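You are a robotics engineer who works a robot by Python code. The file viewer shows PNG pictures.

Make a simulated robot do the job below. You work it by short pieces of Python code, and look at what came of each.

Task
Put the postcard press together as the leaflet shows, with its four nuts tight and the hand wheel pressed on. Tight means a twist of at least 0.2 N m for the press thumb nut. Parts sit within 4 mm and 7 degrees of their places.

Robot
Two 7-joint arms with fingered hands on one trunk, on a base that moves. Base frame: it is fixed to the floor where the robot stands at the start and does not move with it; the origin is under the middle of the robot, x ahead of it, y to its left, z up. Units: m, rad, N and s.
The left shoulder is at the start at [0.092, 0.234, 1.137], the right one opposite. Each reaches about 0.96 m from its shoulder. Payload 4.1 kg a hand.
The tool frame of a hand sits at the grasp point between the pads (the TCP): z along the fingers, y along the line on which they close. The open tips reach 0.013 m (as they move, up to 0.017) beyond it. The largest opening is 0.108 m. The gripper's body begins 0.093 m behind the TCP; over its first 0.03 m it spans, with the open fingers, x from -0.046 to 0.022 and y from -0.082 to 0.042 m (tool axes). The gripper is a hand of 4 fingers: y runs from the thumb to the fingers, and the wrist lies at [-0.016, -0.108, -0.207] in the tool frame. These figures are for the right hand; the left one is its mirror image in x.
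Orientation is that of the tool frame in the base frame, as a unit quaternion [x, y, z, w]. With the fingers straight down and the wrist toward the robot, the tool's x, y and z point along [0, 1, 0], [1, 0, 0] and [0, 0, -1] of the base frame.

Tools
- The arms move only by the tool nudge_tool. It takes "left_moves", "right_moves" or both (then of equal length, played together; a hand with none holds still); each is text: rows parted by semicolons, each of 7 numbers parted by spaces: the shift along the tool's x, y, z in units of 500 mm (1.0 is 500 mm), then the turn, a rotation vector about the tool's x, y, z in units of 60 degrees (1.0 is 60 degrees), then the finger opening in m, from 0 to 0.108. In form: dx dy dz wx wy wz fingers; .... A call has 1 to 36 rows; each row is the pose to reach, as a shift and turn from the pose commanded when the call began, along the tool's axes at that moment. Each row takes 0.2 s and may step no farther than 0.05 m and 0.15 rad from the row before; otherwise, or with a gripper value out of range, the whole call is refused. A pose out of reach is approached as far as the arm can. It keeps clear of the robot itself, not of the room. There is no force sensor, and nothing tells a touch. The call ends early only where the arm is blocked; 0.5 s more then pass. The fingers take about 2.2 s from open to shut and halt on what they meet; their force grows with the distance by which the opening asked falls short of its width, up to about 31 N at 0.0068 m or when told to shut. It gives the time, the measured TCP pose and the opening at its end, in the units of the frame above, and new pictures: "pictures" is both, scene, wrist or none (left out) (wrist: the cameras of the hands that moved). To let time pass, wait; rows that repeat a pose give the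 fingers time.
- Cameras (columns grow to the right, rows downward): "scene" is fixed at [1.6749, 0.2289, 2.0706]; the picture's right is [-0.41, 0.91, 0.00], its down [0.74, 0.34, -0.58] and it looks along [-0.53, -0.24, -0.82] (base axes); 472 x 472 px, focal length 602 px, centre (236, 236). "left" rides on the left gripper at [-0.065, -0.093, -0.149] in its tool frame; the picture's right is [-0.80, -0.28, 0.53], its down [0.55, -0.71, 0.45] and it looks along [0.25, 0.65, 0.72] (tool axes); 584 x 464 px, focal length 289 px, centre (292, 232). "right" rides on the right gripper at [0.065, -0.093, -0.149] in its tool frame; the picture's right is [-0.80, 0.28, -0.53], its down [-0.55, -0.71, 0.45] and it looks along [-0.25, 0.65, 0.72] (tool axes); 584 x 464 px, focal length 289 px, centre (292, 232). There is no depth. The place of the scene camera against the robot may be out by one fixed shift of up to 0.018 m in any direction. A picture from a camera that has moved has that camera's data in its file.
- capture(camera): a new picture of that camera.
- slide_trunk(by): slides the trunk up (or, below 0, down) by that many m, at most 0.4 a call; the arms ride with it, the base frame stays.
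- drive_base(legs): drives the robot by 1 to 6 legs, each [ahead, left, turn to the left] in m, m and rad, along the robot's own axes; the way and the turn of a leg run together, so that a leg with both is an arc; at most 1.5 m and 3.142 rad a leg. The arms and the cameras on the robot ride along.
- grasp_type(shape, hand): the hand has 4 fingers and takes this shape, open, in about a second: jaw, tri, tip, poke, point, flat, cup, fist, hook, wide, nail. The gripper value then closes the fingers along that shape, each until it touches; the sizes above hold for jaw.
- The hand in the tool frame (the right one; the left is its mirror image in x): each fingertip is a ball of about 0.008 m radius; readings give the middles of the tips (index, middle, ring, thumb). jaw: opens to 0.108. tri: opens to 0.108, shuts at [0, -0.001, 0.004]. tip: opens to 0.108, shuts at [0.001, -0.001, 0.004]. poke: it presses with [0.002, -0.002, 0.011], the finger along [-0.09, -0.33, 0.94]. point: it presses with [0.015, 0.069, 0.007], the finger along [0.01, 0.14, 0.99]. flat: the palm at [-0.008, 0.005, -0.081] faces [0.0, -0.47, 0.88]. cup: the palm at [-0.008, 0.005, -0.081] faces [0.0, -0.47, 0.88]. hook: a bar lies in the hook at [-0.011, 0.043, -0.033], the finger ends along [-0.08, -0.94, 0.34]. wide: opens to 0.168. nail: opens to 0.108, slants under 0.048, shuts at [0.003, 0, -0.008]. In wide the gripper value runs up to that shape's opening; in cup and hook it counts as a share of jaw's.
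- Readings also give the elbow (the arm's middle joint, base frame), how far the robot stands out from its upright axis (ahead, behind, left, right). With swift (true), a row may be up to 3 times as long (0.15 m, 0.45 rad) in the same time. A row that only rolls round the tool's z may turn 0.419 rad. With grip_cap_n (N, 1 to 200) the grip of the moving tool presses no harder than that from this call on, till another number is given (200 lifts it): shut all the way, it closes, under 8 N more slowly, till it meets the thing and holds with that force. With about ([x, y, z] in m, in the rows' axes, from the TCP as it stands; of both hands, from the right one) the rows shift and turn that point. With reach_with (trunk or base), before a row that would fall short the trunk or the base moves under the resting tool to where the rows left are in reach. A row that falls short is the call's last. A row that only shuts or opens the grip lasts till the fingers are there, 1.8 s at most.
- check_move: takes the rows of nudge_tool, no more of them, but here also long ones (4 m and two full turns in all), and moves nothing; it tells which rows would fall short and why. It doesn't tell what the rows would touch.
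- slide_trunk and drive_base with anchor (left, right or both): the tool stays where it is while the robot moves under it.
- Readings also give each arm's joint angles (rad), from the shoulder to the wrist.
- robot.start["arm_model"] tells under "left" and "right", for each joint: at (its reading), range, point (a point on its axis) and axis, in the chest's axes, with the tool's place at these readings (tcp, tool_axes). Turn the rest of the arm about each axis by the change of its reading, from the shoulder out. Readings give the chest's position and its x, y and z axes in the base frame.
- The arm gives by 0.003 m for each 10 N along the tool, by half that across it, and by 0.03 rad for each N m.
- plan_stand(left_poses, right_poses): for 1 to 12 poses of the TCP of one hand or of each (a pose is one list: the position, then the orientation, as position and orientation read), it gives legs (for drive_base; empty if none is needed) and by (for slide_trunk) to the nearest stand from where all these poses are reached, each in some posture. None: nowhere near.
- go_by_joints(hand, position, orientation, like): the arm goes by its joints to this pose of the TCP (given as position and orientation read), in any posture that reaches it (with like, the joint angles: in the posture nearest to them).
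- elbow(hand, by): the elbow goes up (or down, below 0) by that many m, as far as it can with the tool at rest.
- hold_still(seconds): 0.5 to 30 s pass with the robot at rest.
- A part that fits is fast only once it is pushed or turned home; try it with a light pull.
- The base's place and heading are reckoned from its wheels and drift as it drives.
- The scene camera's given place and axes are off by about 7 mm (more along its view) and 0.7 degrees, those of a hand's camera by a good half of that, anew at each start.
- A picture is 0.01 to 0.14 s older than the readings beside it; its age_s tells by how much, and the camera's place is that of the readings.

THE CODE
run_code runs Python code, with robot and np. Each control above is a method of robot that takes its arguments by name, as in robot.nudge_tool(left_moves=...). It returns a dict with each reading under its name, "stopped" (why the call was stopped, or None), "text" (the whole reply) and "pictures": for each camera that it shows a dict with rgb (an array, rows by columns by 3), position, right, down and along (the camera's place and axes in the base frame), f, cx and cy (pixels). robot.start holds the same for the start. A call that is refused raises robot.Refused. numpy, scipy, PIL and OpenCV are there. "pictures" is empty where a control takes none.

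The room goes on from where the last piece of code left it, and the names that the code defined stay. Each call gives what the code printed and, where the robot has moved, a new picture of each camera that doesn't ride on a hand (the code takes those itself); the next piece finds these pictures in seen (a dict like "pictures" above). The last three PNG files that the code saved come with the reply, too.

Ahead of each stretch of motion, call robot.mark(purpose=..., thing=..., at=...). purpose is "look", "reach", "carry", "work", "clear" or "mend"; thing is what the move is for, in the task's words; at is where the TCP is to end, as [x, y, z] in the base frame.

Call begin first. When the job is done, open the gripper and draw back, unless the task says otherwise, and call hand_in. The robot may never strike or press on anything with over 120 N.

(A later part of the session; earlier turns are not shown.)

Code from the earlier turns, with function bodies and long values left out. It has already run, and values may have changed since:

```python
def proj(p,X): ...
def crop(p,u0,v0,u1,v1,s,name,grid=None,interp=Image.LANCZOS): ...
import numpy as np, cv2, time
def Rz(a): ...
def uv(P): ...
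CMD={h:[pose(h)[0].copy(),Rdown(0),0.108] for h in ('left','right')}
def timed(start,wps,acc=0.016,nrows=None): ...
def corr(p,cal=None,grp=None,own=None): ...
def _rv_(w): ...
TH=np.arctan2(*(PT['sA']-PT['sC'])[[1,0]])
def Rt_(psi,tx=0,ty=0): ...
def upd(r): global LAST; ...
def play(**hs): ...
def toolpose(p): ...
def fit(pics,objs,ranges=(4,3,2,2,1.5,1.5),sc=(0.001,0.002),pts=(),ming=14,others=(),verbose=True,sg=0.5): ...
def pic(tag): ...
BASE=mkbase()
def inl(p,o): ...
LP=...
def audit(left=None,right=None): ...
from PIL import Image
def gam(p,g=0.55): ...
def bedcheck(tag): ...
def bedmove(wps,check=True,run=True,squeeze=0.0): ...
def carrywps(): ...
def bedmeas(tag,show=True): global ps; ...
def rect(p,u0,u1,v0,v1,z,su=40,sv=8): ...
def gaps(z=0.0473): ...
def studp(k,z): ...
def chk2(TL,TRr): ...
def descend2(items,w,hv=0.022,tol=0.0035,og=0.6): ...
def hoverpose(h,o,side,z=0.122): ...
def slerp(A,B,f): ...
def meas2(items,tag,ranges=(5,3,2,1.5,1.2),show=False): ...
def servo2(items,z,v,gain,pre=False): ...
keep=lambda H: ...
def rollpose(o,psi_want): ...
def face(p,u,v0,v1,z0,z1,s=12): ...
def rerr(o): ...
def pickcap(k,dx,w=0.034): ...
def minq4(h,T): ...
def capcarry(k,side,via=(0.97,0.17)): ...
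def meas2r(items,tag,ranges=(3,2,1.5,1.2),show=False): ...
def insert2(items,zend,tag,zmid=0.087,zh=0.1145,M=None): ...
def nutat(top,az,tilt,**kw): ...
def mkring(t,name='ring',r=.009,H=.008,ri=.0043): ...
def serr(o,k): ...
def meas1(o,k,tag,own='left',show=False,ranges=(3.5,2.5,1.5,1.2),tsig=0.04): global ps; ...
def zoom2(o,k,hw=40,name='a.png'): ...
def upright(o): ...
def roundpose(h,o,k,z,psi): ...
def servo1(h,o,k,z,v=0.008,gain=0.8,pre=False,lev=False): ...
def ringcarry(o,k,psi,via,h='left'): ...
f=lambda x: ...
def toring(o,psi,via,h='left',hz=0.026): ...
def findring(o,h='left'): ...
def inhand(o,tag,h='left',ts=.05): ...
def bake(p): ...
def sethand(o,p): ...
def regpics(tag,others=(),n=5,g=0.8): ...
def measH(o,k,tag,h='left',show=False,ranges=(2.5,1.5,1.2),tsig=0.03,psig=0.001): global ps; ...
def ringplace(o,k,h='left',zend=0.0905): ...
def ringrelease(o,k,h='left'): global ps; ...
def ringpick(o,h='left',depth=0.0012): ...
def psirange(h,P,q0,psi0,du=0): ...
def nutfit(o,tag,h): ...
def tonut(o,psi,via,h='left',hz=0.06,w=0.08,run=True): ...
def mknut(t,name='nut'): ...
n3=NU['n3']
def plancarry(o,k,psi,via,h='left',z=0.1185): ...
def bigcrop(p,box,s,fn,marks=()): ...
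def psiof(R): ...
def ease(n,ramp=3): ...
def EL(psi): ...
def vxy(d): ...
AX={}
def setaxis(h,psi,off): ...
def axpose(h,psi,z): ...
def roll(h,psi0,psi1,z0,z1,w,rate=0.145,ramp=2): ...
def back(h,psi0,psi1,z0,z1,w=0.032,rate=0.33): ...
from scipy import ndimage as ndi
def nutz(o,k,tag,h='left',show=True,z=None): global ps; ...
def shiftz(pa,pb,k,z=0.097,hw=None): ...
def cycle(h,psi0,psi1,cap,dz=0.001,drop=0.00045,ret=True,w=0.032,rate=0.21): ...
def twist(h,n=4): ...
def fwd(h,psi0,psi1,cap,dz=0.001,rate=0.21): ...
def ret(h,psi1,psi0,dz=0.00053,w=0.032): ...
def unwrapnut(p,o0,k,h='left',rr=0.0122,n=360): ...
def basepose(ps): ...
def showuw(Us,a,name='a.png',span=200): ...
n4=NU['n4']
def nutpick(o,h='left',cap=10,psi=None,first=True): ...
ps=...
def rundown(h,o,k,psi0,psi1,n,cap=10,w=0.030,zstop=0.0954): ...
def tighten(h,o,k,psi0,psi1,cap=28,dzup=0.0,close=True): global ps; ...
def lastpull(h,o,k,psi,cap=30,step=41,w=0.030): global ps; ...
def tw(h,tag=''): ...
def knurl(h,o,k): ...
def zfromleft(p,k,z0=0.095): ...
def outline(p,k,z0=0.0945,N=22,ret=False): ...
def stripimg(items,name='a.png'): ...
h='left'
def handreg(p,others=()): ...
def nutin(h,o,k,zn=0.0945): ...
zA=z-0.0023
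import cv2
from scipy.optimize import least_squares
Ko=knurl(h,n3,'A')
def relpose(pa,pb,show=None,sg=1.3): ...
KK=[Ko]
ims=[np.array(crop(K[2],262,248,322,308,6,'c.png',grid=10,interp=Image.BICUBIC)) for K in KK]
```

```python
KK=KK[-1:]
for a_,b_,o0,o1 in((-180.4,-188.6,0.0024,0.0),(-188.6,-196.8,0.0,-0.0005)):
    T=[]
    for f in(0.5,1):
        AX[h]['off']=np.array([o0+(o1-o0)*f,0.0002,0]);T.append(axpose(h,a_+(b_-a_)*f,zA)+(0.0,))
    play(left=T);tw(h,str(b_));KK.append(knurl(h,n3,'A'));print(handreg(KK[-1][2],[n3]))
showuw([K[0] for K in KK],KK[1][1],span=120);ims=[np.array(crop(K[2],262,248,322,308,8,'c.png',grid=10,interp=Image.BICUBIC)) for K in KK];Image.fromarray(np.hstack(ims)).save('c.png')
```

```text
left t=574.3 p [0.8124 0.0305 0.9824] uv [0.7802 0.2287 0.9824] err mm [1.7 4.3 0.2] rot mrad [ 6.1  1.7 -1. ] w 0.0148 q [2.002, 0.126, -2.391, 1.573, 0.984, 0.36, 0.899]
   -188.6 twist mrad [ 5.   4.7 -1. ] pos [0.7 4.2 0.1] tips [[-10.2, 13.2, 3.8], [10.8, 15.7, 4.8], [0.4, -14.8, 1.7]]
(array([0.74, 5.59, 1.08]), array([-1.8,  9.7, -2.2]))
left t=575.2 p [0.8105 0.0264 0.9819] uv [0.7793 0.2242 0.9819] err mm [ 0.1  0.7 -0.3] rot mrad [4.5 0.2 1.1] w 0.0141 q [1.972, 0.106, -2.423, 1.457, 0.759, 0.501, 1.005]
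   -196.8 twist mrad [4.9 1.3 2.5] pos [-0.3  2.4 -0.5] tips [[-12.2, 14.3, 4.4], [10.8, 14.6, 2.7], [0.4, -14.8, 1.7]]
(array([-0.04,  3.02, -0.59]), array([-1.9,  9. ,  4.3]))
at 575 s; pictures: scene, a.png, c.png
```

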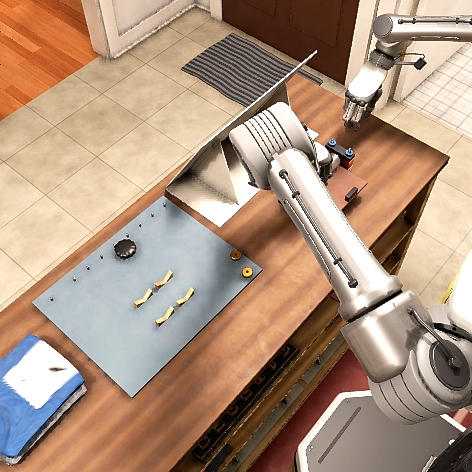

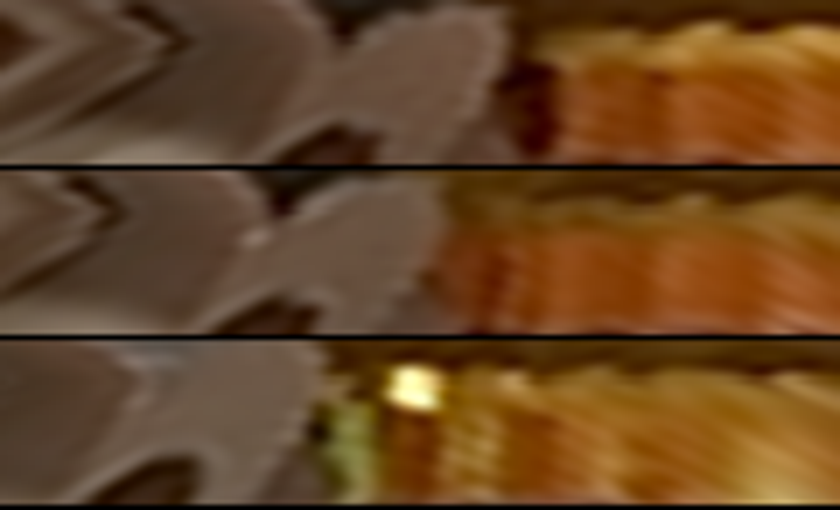

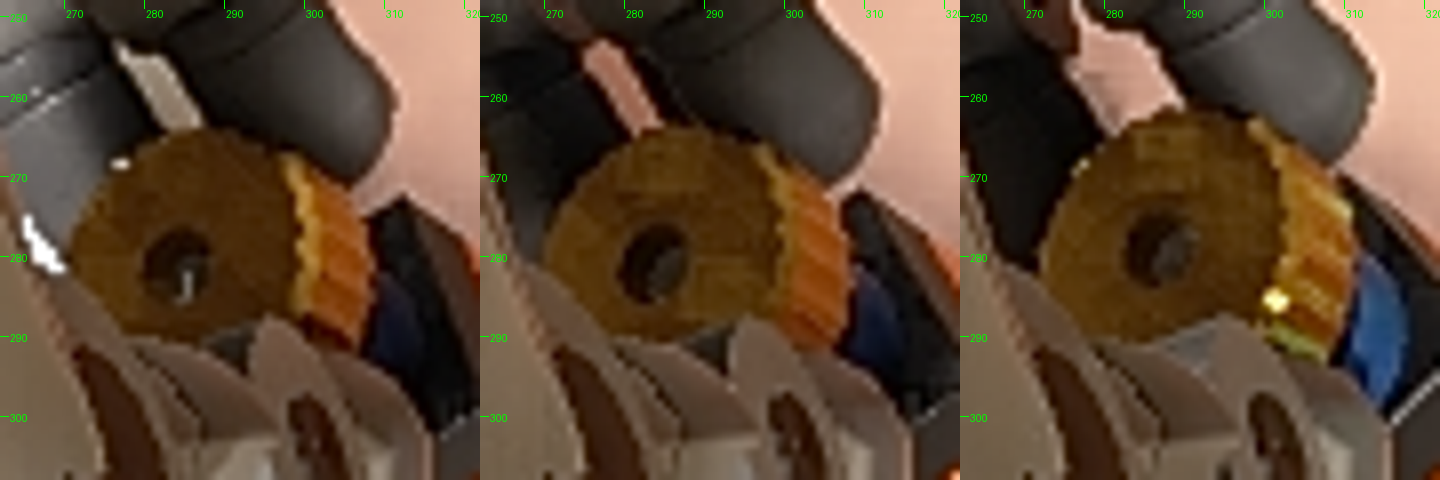

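```python
KK=KK[-1:];AX[h]['off']=np.array([0.0005,0.0002,0])
for a_,b_ in((-196.8,-203),(-203,-209),(-209,-215)):
    play(left=roll(h,a_,b_,zA,zA,0.0,rate=0.075,ramp=1),grip_cap_n=20);tw(h,str(b_));KK.append(knurl(h,n3,'A'));print(handreg(KK[-1][2],[n3]))
showuw([K[0] for K in KK],KK[1][1],span=120);ims=[np.array(crop(K[2],262,248,322,308,6,'c.png',grid=10,interp=Image.BICUBIC)) for K in KK];Image.fromarray(np.hstack(ims)).save('c.png')
```

```text
left t=576.1 p [0.8104 0.0267 0.9813] uv [0.7791 0.2245 0.9813] err mm [-0.6  0.2 -0.9] rot mrad [ 0.   0.  -1.6] w 0.0159 q [1.965, 0.089, -2.442, 1.386, 0.661, 0.606, 1.021]
   -203 twist mrad [ 1.4 -0.1  0.5] pos [-0.7  0.8  0.5] tips [[-9.4, 14.7, 4.1], [8.6, 15.0, 3.5], [-0.2, -15.9, 2.2]]
(array([-2.67, -0.12, -3.03]), array([-2.9,  1.9,  2.3]))
left t=577.7 p [0.8104 0.0269 0.9812] uv [0.7791 0.2247 0.9812] err mm [-0.6  0.4 -1. ] rot mrad [0.  0.  3.8] w 0.0171 q [1.937, 0.086, -2.429, 1.309, 0.541, 0.693, 1.047]
   -209 twist mrad [-0.2  1.6  3.7] pos [-0.6  0.9  0. ] tips [[-9.4, 14.7, 4.1], [10.3, 15.7, 2.7], [-0.2, -15.9, 2.2]]
(array([-1.25,  1.49, -1.01]), array([-7.9,  9.9,  9.2]))
left t=578.6 p [0.8102 0.0267 0.9813] uv [0.7789 0.2244 0.9813] err mm [-0.8  0.3 -0.9] rot mrad [ 3.3 -3.1  7.1] w 0.0171 q [1.902, 0.072, -2.417, 1.216, 0.429, 0.794, 1.065]
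   -215 twist mrad [ 4.  -3.8  7.1] pos [-0.7  1.3  0.9] tips [[-9.4, 14.7, 4.1], [10.3, 15.7, 2.7], [-0.1, -16.7, 1.8]]
(array([-1.14,  1.38, -0.38]), array([-5. ,  6.7, 13.2]))
at 579 s; pictures: scene, a.png, c.png
```

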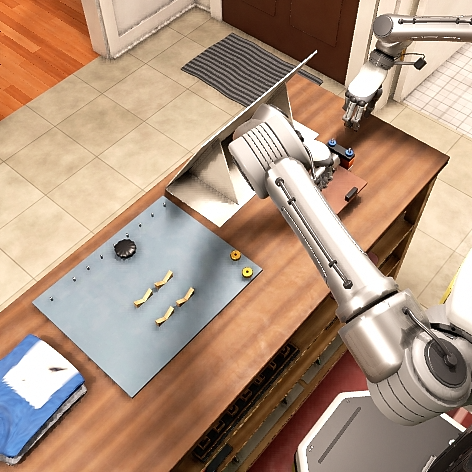

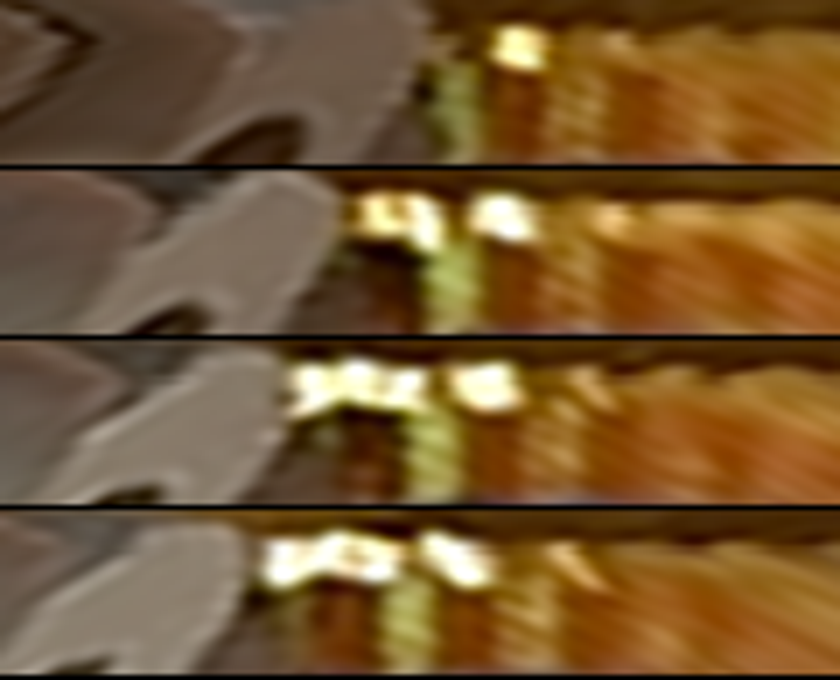

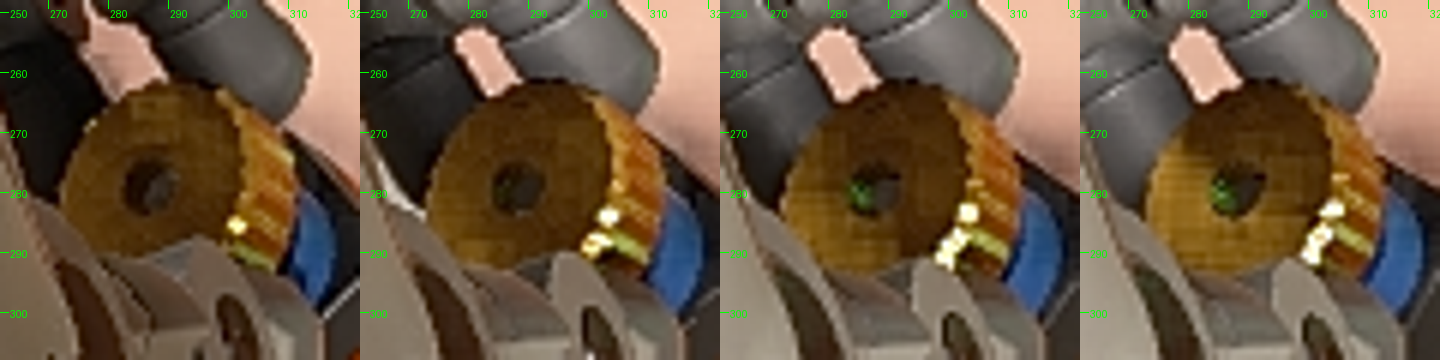

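```python
KK=KK[-1:]
for a_,b_ in((-215,-221),(-221,-227)):
    play(left=roll(h,a_,b_,zA,zA,0.0,rate=0.075,ramp=1),grip_cap_n=20);tw(h,str(b_));KK.append(knurl(h,n3,'A'));print(handreg(KK[-1][2],[n3]))
play(left=[axpose(h,-227,zA)+(0.034,)]);tw(h,'open');KK.append(knurl(h,n3,'A'));print(relpose(KK[-2][2],KK[-1][2]))
showuw([K[0] for K in KK],KK[1][1],span=120);ims=[np.array(crop(K[2],262,248,322,308,6,'c.png',grid=10,interp=Image.BICUBIC)) for K in KK];Image.fromarray(np.hstack(ims)).save('c.png')
```

```text
left t=579.5 p [0.8102 0.0266 0.9814] uv [0.779  0.2243 0.9814] err mm [-0.8  0.2 -0.8] rot mrad [0.  0.  3.6] w 0.0166 q [1.864, 0.058, -2.395, 1.126, 0.325, 0.89, 1.061]
   -221 twist mrad [-0.2 -0.2  4.1] pos [0.  0.3 1.3] tips [[-9.2, 16.5, 4.3], [10.3, 15.7, 2.7], [-0.7, -16.3, 3.3]]
(array([-1.01,  1.25, -0.18]), array([-6.4,  8.1,  9.5]))
left t=580.4 p [0.8097 0.0267 0.9826] uv [0.7785 0.2243 0.9826] err mm [-1.3  0.4  0.4] rot mrad [-2.9  3.4  8.4] w 0.0169 q [1.831, 0.045, -2.365, 1.04, 0.23, 0.983, 1.051]
   -227 twist mrad [0.  1.7 8.5] pos [-1.   0.8  0.2] tips [[-9.2, 16.5, 4.3], [10.3, 15.7, 2.7], [-0.2, -16.9, 3.1]]
(array([-1.04,  0.86,  0.21]), array([-8.3, 12.2, 14.7]))
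left t=581.9 p [0.8105 0.0267 0.9826] uv [0.7792 0.2245 0.9826] err mm [-0.5  0.4  0.4] rot mrad [-2.9  3.4  4.5] w 0.0349 q [1.831, 0.044, -2.365, 1.038, 0.229, 0.986, 1.047]
   open twist mrad [0.1 1.2 3.6] pos [-1.5  0.   0.1] tips [[-9.5, 25.1, 4.2], [9.2, 25.1, 3.5], [2.0, -26.6, 2.8]]
('shift uv', array([ 0.82,  0.05, -0.08]), 'turn mrad', array([-0.36, -1.29, -4.71]), 31415, 0.69)
at 582 s; pictures: scene, a.png, c.png
```

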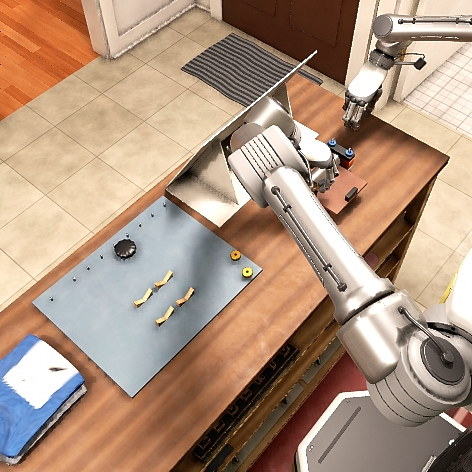

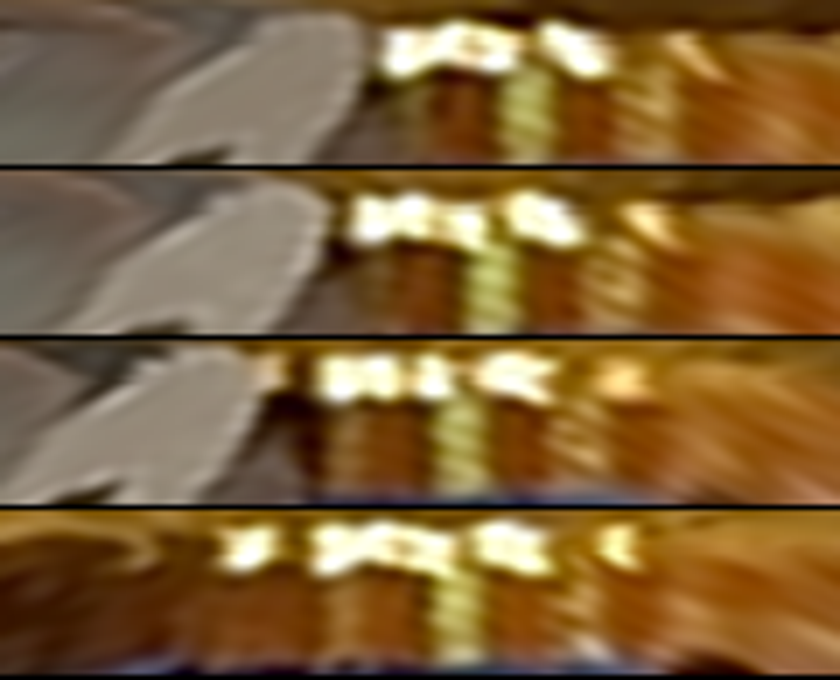

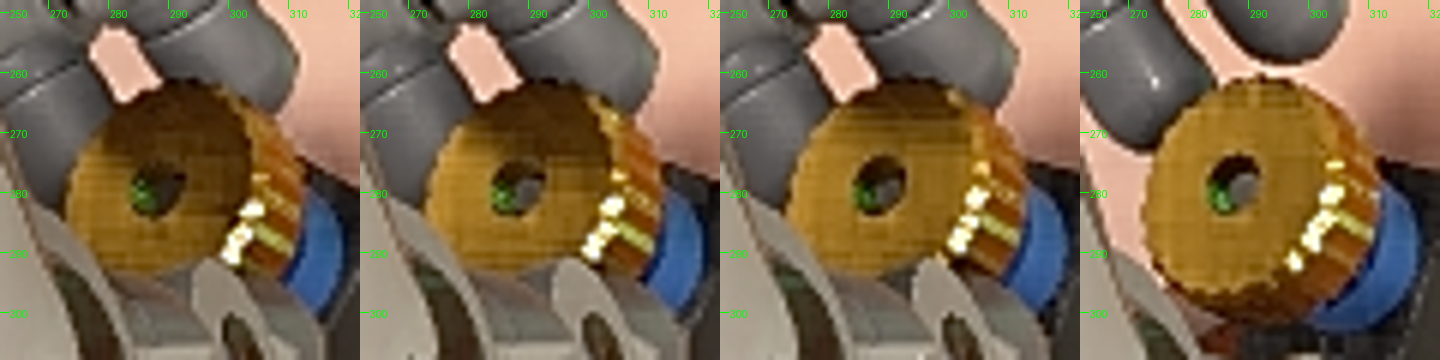

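```python
AX[h]['off']=np.array([0.0015,0.0002,0]);play(left=[axpose(h,-221,zA)+(0.031,)]+roll(h,-221,-45,zA,zA+0.0005,0.031,rate=0.33));zA+=0.0005;tw(h,'open')
nutz(n3,'A','n3w',z=0.0945)
def zright(p,k,z0=0.0945):
    o=mknut(studp(k,z0),'a');o.R=BASE.R.copy();o.sig=np.array([.0002,.0002,.002,1e-4,1e-4,1e-4]);fit([p],[o],ranges=(2.5,1.5,1.2),verbose=False,sc=(1e-5,1e-5));return (serr(o,k)[0]*1000).round(2),inl(p,o)
print('right only',zright(ps[1],'A'),zright(ps[1],'B'));print('left only',zfromleft(gam(pic('Ln3w'),0.8),'A'))
m=robot.start['arm_model']['left'];print({k:(v if k!='joints' else None) for k,v in m.items()} if isinstance(m,dict) else m)
```

```text
left t=584.9 p [0.8096 0.0266 0.9831] uv [0.7784 0.2242 0.9831] err mm [-0.8 -1.6  0.4] rot mrad [3.9 1.1 0.7] w 0.032 q [1.763, -0.075, -1.74, 1.459, 1.401, -1.628, 2.669]
   open twist mrad [ 2.2 -1.4  1. ] pos [-0.7 -1.7 -0.1] tips [[-9.6, 23.1, 3.5], [9.2, 22.8, 3.8], [0.5, -24.1, 2.8]]
n3w [(232, 0.88), (89, 0.57), (623, 0.83), (84, 0.87)] rel stud [-0.08  0.21 94.94] in tool [ 2.3  0.1 14.7] own [[-2.0, 0.6, 2.0, -6.4, 6.7, 8.2], [0.2, 0.1, -0.9, -5.3, -3.7, 1.1]]
right only (array([-0.02, -0.06, 94.8 ]), (104, np.float64(0.8269230769230769))) (array([ 0.01,  0.07, 95.31]), (137, np.float64(0.781021897810219)))
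left only (np.float64(94.78), np.float64(0.86), np.float64(0.66))
{'at': [1.45194, 0.64333, -0.62396, 1.76889, 0.99187, -1.97868, 1.08542], 'range': [[-1.15192, 2.96706], [-0.40143, 2.56563], [-2.56563, 2.56563], [0.03491, 2.51327], [-2.86234, 2.86234], [-2.00713, 2.00713], [-3.00197, 3.00197]], 'point': [[0.0659, 0.1672, 0.0003], [0.0874, 0.2351, 0.0186], [0.1948, 0.2758, 0.0181], [0.4545, 0.347, 0.0355], [0.4958, 0.2676, 0.0999], [0.564, 0.116, 0.2643], [0.5974, 0.1159, 0.2206]], 'axis': [[0.0011, -0.9557, -0.2942], [0.1151, -0.2922, 0.9494], [-0.935, -0.3545, 0.0043], [0.2049, -0.5502, -0.8095], [-0.0997, 0.811, -0.5765], [-0.7029, -0.4675, -0.5361], [-0.6069, 0.0012, 0.7948]], 'slides': [False, False, False, False, False, False, False], 'tcp': [0.6735, 0.0995, 0.058], 'tool_axes': [[0.0, 1.0, -0.0016], [1.0, 0.0001, 0.0064], [0.0064, -0.0016, -1.0]]}
at 585 s; pictures: scene, a.png
```

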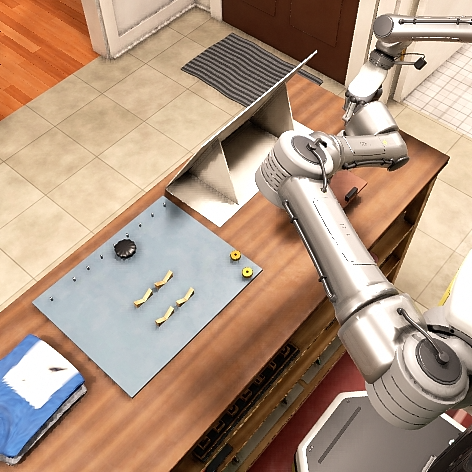

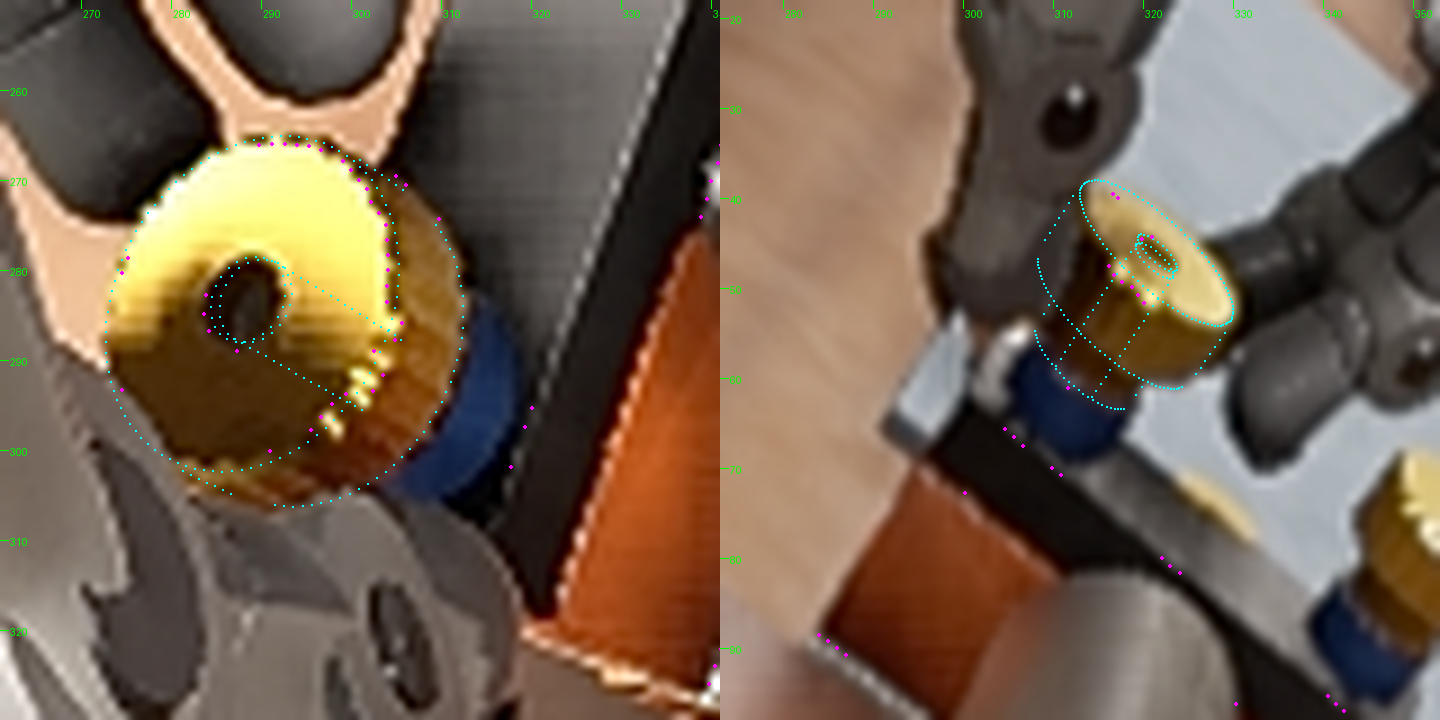

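```python
zA+=0.0015;KK=[knurl(h,n3,'A')]
play(left=[axpose(h,-45,zA)+(0.031,)]+[axpose(h,-45,zA)+(0.0,)]*3,grip_cap_n=22);tw(h,'closed');KK.append(knurl(h,n3,'A'))
play(left=roll(h,-45,-53,zA,zA,0.0,rate=0.075,ramp=1),grip_cap_n=22);tw(h,'-53');KK.append(knurl(h,n3,'A'))
play(left=roll(h,-53,-61,zA,zA,0.0,rate=0.075,ramp=1),grip_cap_n=40);tw(h,'-61');KK.append(knurl(h,n3,'A'))
play(left=roll(h,-61,-69,zA,zA,0.0,rate=0.075,ramp=1));tw(h,'-69');KK.append(knurl(h,n3,'A'))
upd(robot.hold_still(seconds=2));tw(h,'rested');KK.append(knurl(h,n3,'A'));print(relpose(KK[-2][2],KK[-1][2]))
showuw([K[0] for K in KK],KK[2][1],span=140);ims=[np.array(crop(K[2],265,250,325,310,4,'c.png',grid=10,interp=Image.BICUBIC)) for K in KK];Image.fromarray(np.hstack(ims)).save('c.png')
```

```text
left t=587.9 p [0.808  0.0261 0.9826] uv [0.777  0.2233 0.9826] err mm [-2.4 -2.1 -1.6] rot mrad [1.4 2.5 0.7] w 0.0173 q [1.728, -0.075, -1.721, 1.456, 1.363, -1.656, 2.665]
   closed twist mrad [-0.2 -0.6  1.6] pos [-0.6 -1.5 -0.4] tips [[-10.0, 12.5, 4.2], [10.1, 13.2, 3.1], [1.4, -18.3, 3.0]]
left t=588.8 p [0.8085 0.0266 0.9831] uv [0.7773 0.2239 0.9831] err mm [-1.7 -1.6 -1.1] rot mrad [-4.3  1.2  0.5] w 0.0151 q [1.681, -0.042, -1.712, 1.522, 1.239, -1.649, 2.583]
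   -53 twist mrad [-4.8  1.4  0.4] pos [-1.7 -1.2 -0.4] tips [[-10.0, 12.5, 4.2], [11.2, 14.5, 4.8], [1.4, -18.3, 3.0]]
left t=589.7 p [0.8083 0.0279 0.9846] uv [0.7768 0.2251 0.9846] err mm [-1.8 -0.4  0.4] rot mrad [ 4.2 -1.5  0.1] w 0.0138 q [1.682, -0.005, -1.731, 1.588, 1.175, -1.59, 2.503]
   -61 twist mrad [ 2.  -0.5  3.5] pos [-1.4 -0.6 -0.2] tips [[-11.6, 12.3, 4.1], [11.2, 11.7, 3.8], [0.0, -16.5, 1.7]]
left t=590.6 p [0.8065 0.027  0.9837] uv [0.7753 0.2238 0.9837] err mm [-3.5 -1.3 -0.5] rot mrad [-4.2  3.8  3.2] w 0.0152 q [1.688, 0.028, -1.756, 1.646, 1.098, -1.529, 2.428]
   -69 twist mrad [-6.6  2.3  3. ] pos [-2.5 -2.8 -0.8] tips [[-1.3, 14.3, 4.0], [11.2, 11.7, 3.8], [1.2, -18.7, 2.2]]
   rested twist mrad [-6.7  3.8 -2. ] pos [-2.6 -2.1 -0.6] tips [[-9.6, 9.7, 3.9], [12.3, 13.4, 3.7], [-0.5, -16.9, 2.3]]
('shift uv', array([-0.46,  0.93,  0.48]), 'turn mrad', array([ 0.65, -1.53, -4.49]), 25371, 0.66)
at 593 s; pictures: scene, a.png, c.png
```

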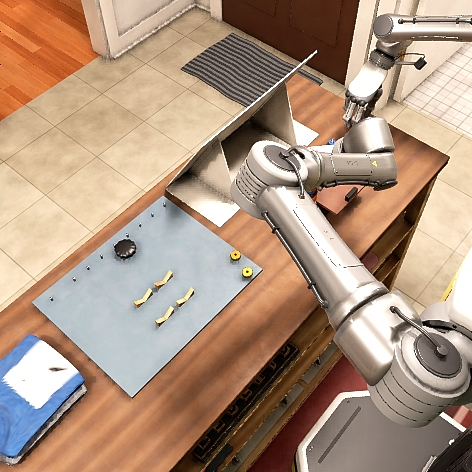

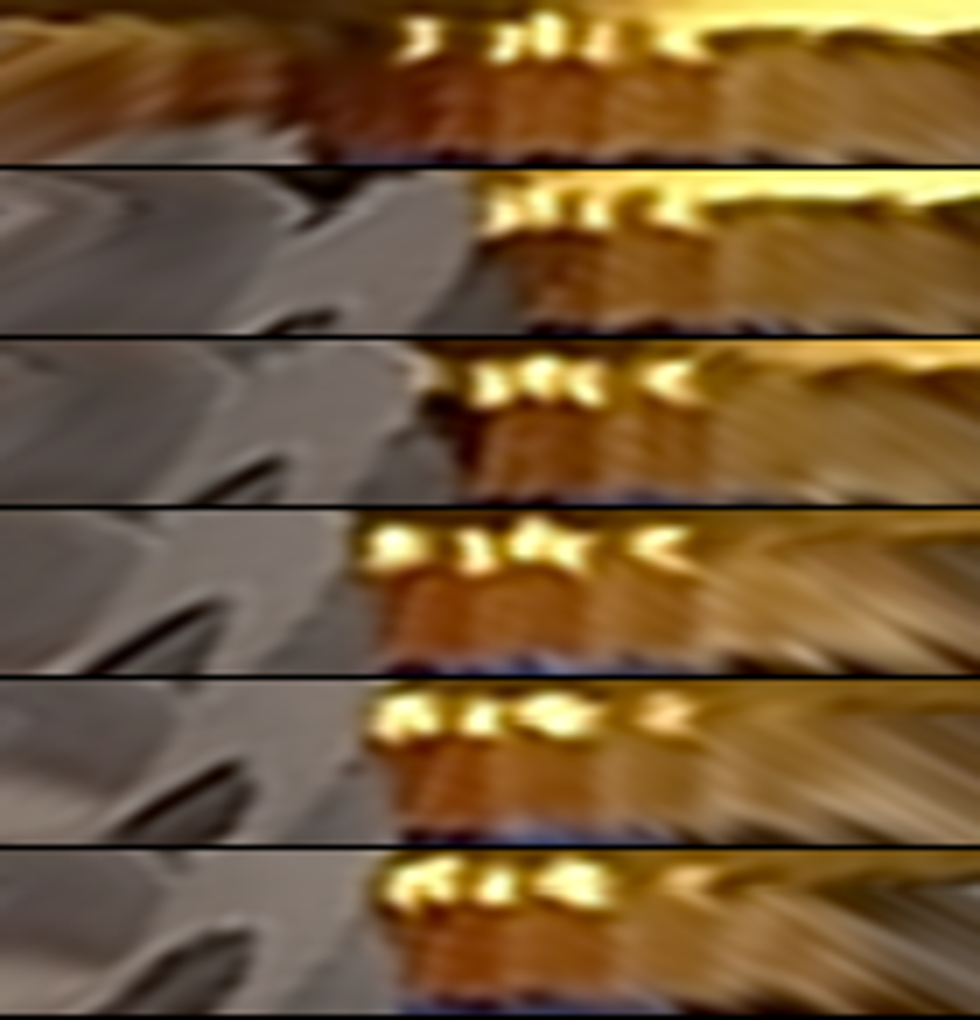

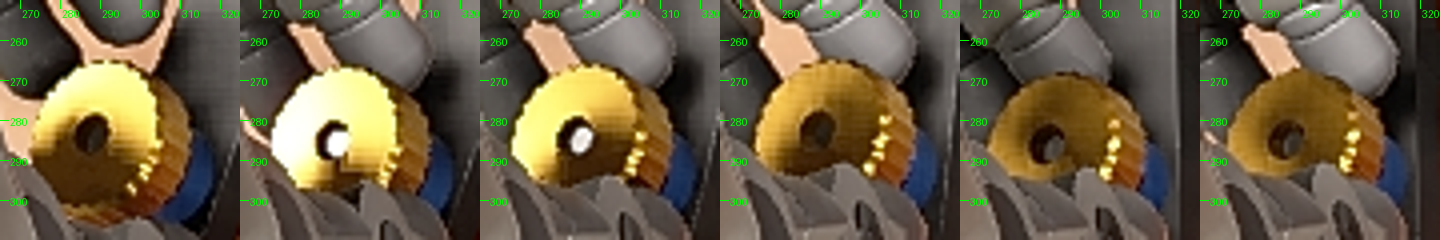

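```python
def recentre(h,o,k,psi,z,want=(0.0012,0.0004),wz=0.0157):
    it,p=nutin(h,o,k,zn=0.0948);AX[h]['P']=AX[h]['P']+Rt_(psi)@np.array([it[0]-AX[h]['off'][0],it[1]-AX[h]['off'][1],0])*0.85;AX[h]['off']=np.array([want[0],want[1],0]);return z-(it[2]-wz)*0.8,p
def pulls(h,o,k,psi,z,n,step=8.2,cap=20,KK=None):
    KK=KK or []
    for i in range(n):
        play(**{h:roll(h,psi,psi-step,z,z,0.0,rate=0.05,ramp=1)},grip_cap_n=cap);psi-=step;tw(h,'%.0f'%psi);KK.append(knurl(h,o,k))
    showuw([K[0] for K in KK],KK[len(KK)//2][1],span=140);ims=[np.array(crop(K[2],*((265,250,325,310) if h=='left' else (259,250,319,310)),4,'c.png',grid=10,interp=Image.BICUBIC)) for K in KK];Image.fromarray(np.hstack(ims)).save('c.png')
    return psi,KK
play(left=[axpose(h,-69,zA)+(0.030,)]);tw(h,'open')
zA,p=recentre(h,n3,'A',-69,zA)
play(left=[axpose(h,-69,zA)+(0.030,)]+[axpose(h,-69,zA)+(0.0,)]*3,grip_cap_n=19);tw(h,'closed')
psi,KK=pulls(h,n3,'A',-69,zA,4,cap=19,KK=[knurl(h,n3,'A')])
```

```text
left t=594.1 p [0.8103 0.0266 0.983 ] uv [0.7791 0.2244 0.983 ] err mm [ 0.3 -1.7 -1.2] rot mrad [-4.  -0.2 -0.8] w 0.0314 q [1.686, 0.031, -1.756, 1.653, 1.098, -1.531, 2.428]
   open twist mrad [-6.7  2.4 -0.9] pos [ 0.5 -1.1  0.2] tips [[-10.1, 23.4, 3.9], [9.0, 23.2, 4.3], [2.3, -23.5, 3.2]]
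   nut in tool [-0.4 -1.9 13.5] (98, np.float64(0.6224489795918368)) rel stud [-0.4  1.  94.8]
left t=595.8 p [0.809  0.0294 0.9849] uv [0.7771 0.2268 0.9849] err mm [ 0.5 -0.7 -1.1] rot mrad [-4.  -0.2 -0.8] w 0.0199 q [1.689, 0.026, -1.752, 1.651, 1.101, -1.534, 2.428]
   closed twist mrad [-7.7  1.3  0.7] pos [ 0.7 -0.8  0.2] tips [[-8.4, 16.1, 4.3], [8.6, 15.5, 4.0], [-0.4, -16.3, 2.6]]
left t=596.9 p [0.8088 0.0295 0.9851] uv [0.7769 0.2268 0.9851] err mm [ 0.3 -0.6 -0.9] rot mrad [-4.   2.   4.2] w 0.0179 q [1.689, 0.063, -1.773, 1.703, 1.03, -1.466, 2.347]
   -77 twist mrad [-4.3  2.4  6.7] pos [-0.5  0.5  0.2] tips [[-10.2, 16.0, 3.9], [11.6, 16.4, 4.4], [-0.1, -16.1, 2.9]]
left t=598.0 p [0.8094 0.0292 0.9862] uv [0.7776 0.2267 0.9862] err mm [ 0.9 -0.9  0.2] rot mrad [-3.8  2.3  3.2] w 0.0174 q [1.679, 0.091, -1.817, 1.737, 0.942, -1.375, 2.269]
   -85 twist mrad [-4.8  3.5  4.4] pos [ 2.3 -0.5 -0.4] tips [[-10.2, 16.0, 3.9], [11.1, 13.7, 3.8], [-0.1, -16.1, 2.9]]
left t=599.1 p [0.8093 0.0287 0.9861] uv [0.7776 0.2262 0.9861] err mm [ 0.8 -1.4  0.1] rot mrad [-2.6 -3.6  7.4] w 0.0176 q [1.677, 0.124, -1.834, 1.766, 0.881, -1.295, 2.171]
   -94 twist mrad [-3.8 -0.9  6. ] pos [ 0.6 -2.1  0.1] tips [[-9.5, 16.1, 4.3], [10.0, 15.2, 4.0], [-0.1, -16.1, 2.9]]
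left t=600.2 p [0.8096 0.0299 0.9847] uv [0.7776 0.2274 0.9847] err mm [ 1.1 -0.1 -1.3] rot mrad [-2.4 -1.5  5.8] w 0.0169 q [1.674, 0.162, -1.852, 1.791, 0.815, -1.204, 2.075]
   -102 twist mrad [-4.4 -2.8  6.1] pos [ 1.9 -1.  -0.5] tips [[-9.5, 16.1, 4.3], [9.8, 13.3, 4.3], [-0.4, -17.1, 2.5]]
at 600 s; pictures: scene, a.png, c.png
```

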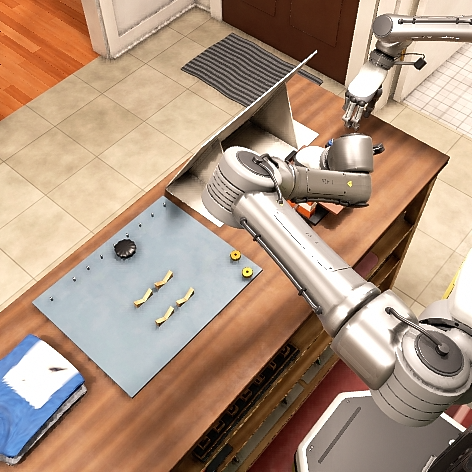

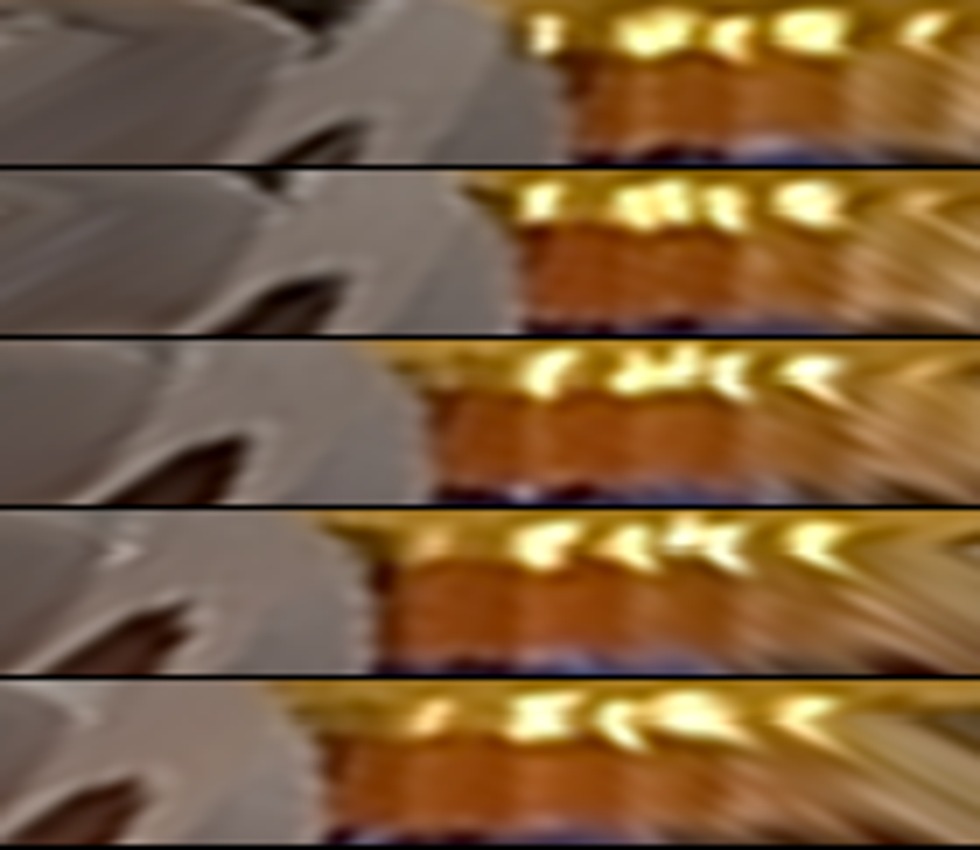

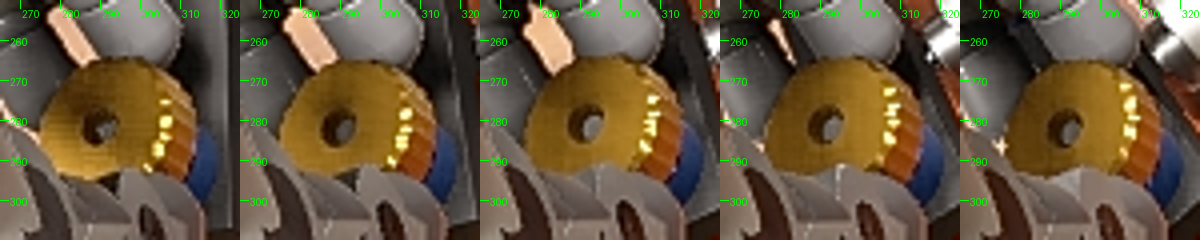

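```python
psi,KK=pulls(h,n3,'A',psi,zA,3,cap=25,KK=KK[-1:])
```

```text
left t=601.3 p [0.8092 0.0293 0.9853] uv [0.7773 0.2267 0.9853] err mm [ 0.6 -0.7 -0.7] rot mrad [-3.8  1.2  1.9] w 0.0166 q [1.679, 0.194, -1.88, 1.808, 0.754, -1.096, 1.988]
   -110 twist mrad [-3.6  2.5  4.9] pos [ 0.2  1.4 -0.6] tips [[-9.6, 15.6, 4.0], [11.3, 13.6, 3.4], [0.4, -16.5, 1.8]]
left t=602.4 p [0.8096 0.0295 0.9856] uv [0.7777 0.227  0.9856] err mm [ 0.9 -0.4 -0.4] rot mrad [-1.9  0.7  3.3] w 0.0165 q [1.674, 0.229, -1.892, 1.819, 0.71, -0.993, 1.881]
   -118 twist mrad [0.3 0.4 6. ] pos [0.6 1.  0.4] tips [[-9.6, 15.6, 4.0], [10.0, 15.4, 4.3], [0.4, -16.5, 1.8]]
left t=603.5 p [0.8104 0.0268 0.9855] uv [0.7791 0.2246 0.9855] err mm [ 1.7 -3.  -0.5] rot mrad [-1.9  5.3  0.3] w 0.0163 q [1.691, 0.265, -1.913, 1.826, 0.681, -0.866, 1.778]
   -126 twist mrad [-0.4  5.7  1.1] pos [ 1.  -0.5 -0.4] tips [[-9.6, 15.6, 4.0], [10.4, 13.3, 3.1], [-0.1, -17.5, 1.9]]
at 604 s; pictures: scene, a.png, c.png
```

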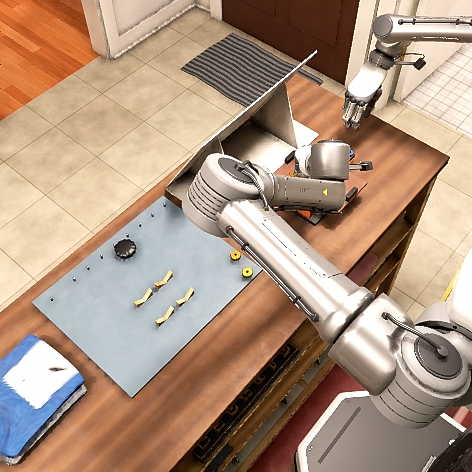

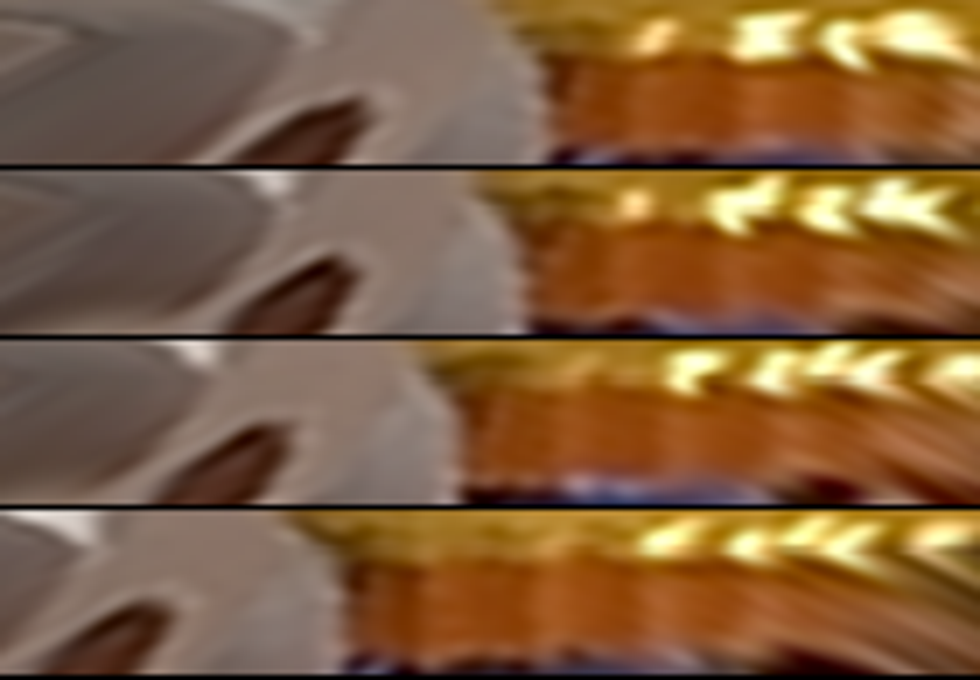

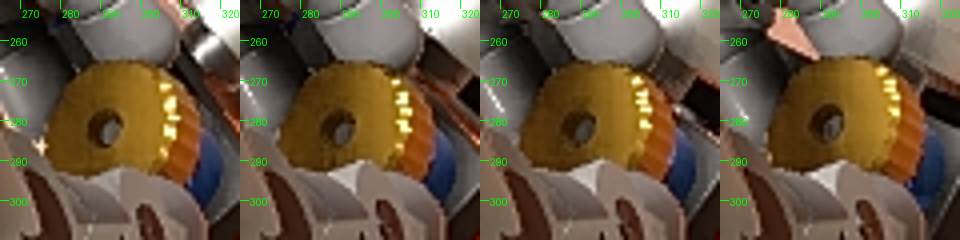

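```python
p0=CMD[h][0].copy();AX[h]['P']=AX[h]['P']+(studp('B',0)-studp('A',0));pB_,RB_=axpose(h,-72,zA)
lw=[dict(p=p0+[0,0,0.024],v=0.012,r=0.006),dict(p=pB_+[0,0,0.024],R=RB_,r=0.006,v=0.02),dict(p=pB_,v=0.008)]
T=timed([p0,CMD[h][1],0.033],lw);print(len(T),minq4(h,T));audit(left=T)
robot.mark(purpose='reach',thing='thumb nut',at=pB_.tolist())
play(left=[(p0,CMD[h][1],0.033)]+T);tw(h,'open');zB,p=recentre(h,n4,'B',-72,zA);print(zB-zA);crop(p,255,240,335,320,9,'c.png',grid=10,interp=Image.BICUBIC)
```

```text
13 1.4894021285747325
left ik err 0.0001 margin 0.43 end q [ 1.63  0.03 -1.74  1.49  1.04 -1.46  2.23] leaflet gap 0.097
right ik err 0.0000 margin 0.59 end q [ 0.71  1.25 -0.78  1.35  2.06 -1.3  -1.41] leaflet gap 0.099
arm gap 0.146
left t=607.6 p [ 0.7964 -0.0201  0.9863] uv [0.777  0.1757 0.9863] err mm [0.8 0.1 0.3] rot mrad [-4.1  1.9 -2.5] w 0.035 q [1.696, 0.037, -1.803, 1.524, 1.093, -1.401, 2.286]
   open twist mrad [-6.1 -0.4 -2.4] pos [2.1 0.5 1.7] tips [[-9.0, 24.2, 4.8], [9.6, 24.0, 4.5], [1.6, -25.0, 3.4]]
   nut in tool [-0.   0.8 16.9] (115, np.float64(0.6869565217391305)) rel stud [ 0.   1.1 94.8]
-0.0009528703310494047
at 608 s; pictures: scene, c.png
```

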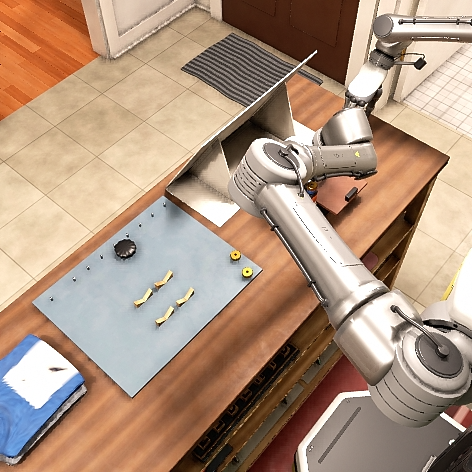

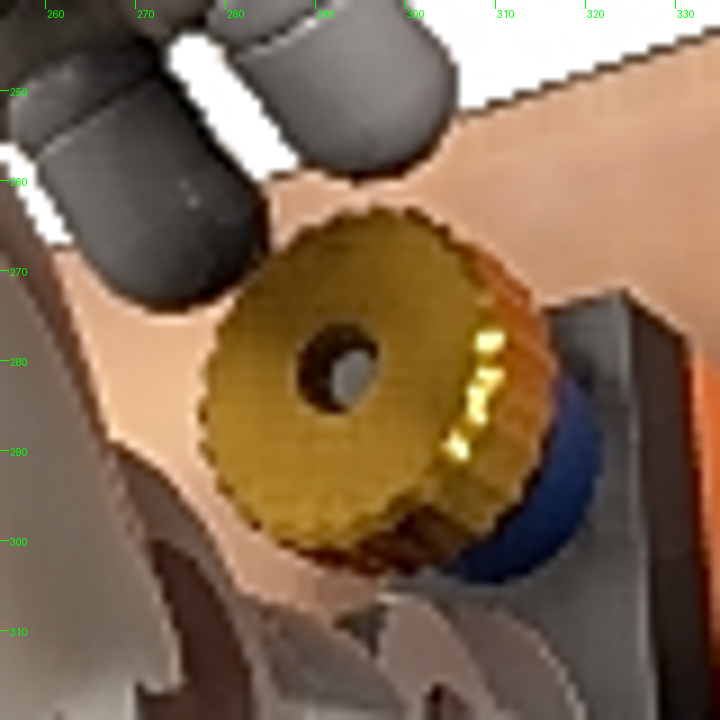

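```python
robot.mark(purpose='work',thing='thumb nut',at=axpose(h,-105,zB)[0].tolist())
play(left=[axpose(h,-72,zB)+(0.030,)]+[axpose(h,-72,zB)+(0.0,)]*3,grip_cap_n=20);tw(h,'closed')
psi,KK=pulls(h,n4,'B',-72,zB,4,cap=20,KK=[knurl(h,n4,'B')])
```

```text
left t=610.0 p [ 0.7937 -0.0226  0.9862] uv [0.775  0.1726 0.9862] err mm [-0.8 -2.   1.2] rot mrad [-6.1  1.8 -2.5] w 0.0176 q [1.696, 0.031, -1.803, 1.511, 1.091, -1.398, 2.279]
   closed twist mrad [-6.5  2.9 -3.8] pos [ 0.3 -2.2  0.3] tips [[-10.2, 13.4, 3.6], [10.3, 15.3, 4.1], [-0.1, -18.9, 2.5]]
left t=611.1 p [ 0.7936 -0.0224  0.9861] uv [0.7749 0.1728 0.9861] err mm [-0.9 -1.8  1.1] rot mrad [0.  0.  4.5] w 0.0175 q [1.693, 0.07, -1.817, 1.559, 1.03, -1.325, 2.197]
   -80 twist mrad [-3.2  0.1  4.2] pos [ 0.2 -0.6  1.2] tips [[-10.2, 13.4, 3.6], [9.6, 13.7, 3.8], [-0.1, -18.9, 2.5]]
left t=612.2 p [ 0.7937 -0.0215  0.9855] uv [0.7748 0.1737 0.9855] err mm [-0.8 -0.8  0.5] rot mrad [0.2 2.  5.2] w 0.0171 q [1.688, 0.108, -1.833, 1.604, 0.96, -1.244, 2.117]
   -88 twist mrad [-3.4  4.4  5.1] pos [ 0.8 -0.3  1.4] tips [[-10.2, 13.4, 3.6], [11.2, 15.4, 3.8], [-0.2, -16.6, 1.9]]
left t=613.3 p [ 0.7932 -0.0224  0.9858] uv [0.7745 0.1727 0.9858] err mm [-1.3 -1.7  0.8] rot mrad [-2.   0.4  2.9] w 0.017 q [1.724, 0.147, -1.866, 1.646, 0.929, -1.133, 2.037]
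   -97 twist mrad [-3.2  2.6  1.8] pos [-2.  -2.3  0.5] tips [[-9.1, 10.5, 2.6], [8.3, 14.7, 4.1], [-0.1, -17.3, 1.7]]
left t=614.4 p [ 0.7947 -0.0223  0.9855] uv [0.7759 0.1731 0.9855] err mm [ 0.1 -1.6  0.5] rot mrad [-1.  -3.9  4.8] w 0.0173 q [1.717, 0.182, -1.878, 1.669, 0.873, -1.044, 1.939]
   -105 twist mrad [-5.2 -1.7  3.9] pos [-1.5 -0.4  1. ] tips [[-10.0, 12.8, 3.3], [8.3, 14.7, 4.1], [-0.1, -17.3, 1.7]]
at 614 s; pictures: scene, a.png, c.png
```

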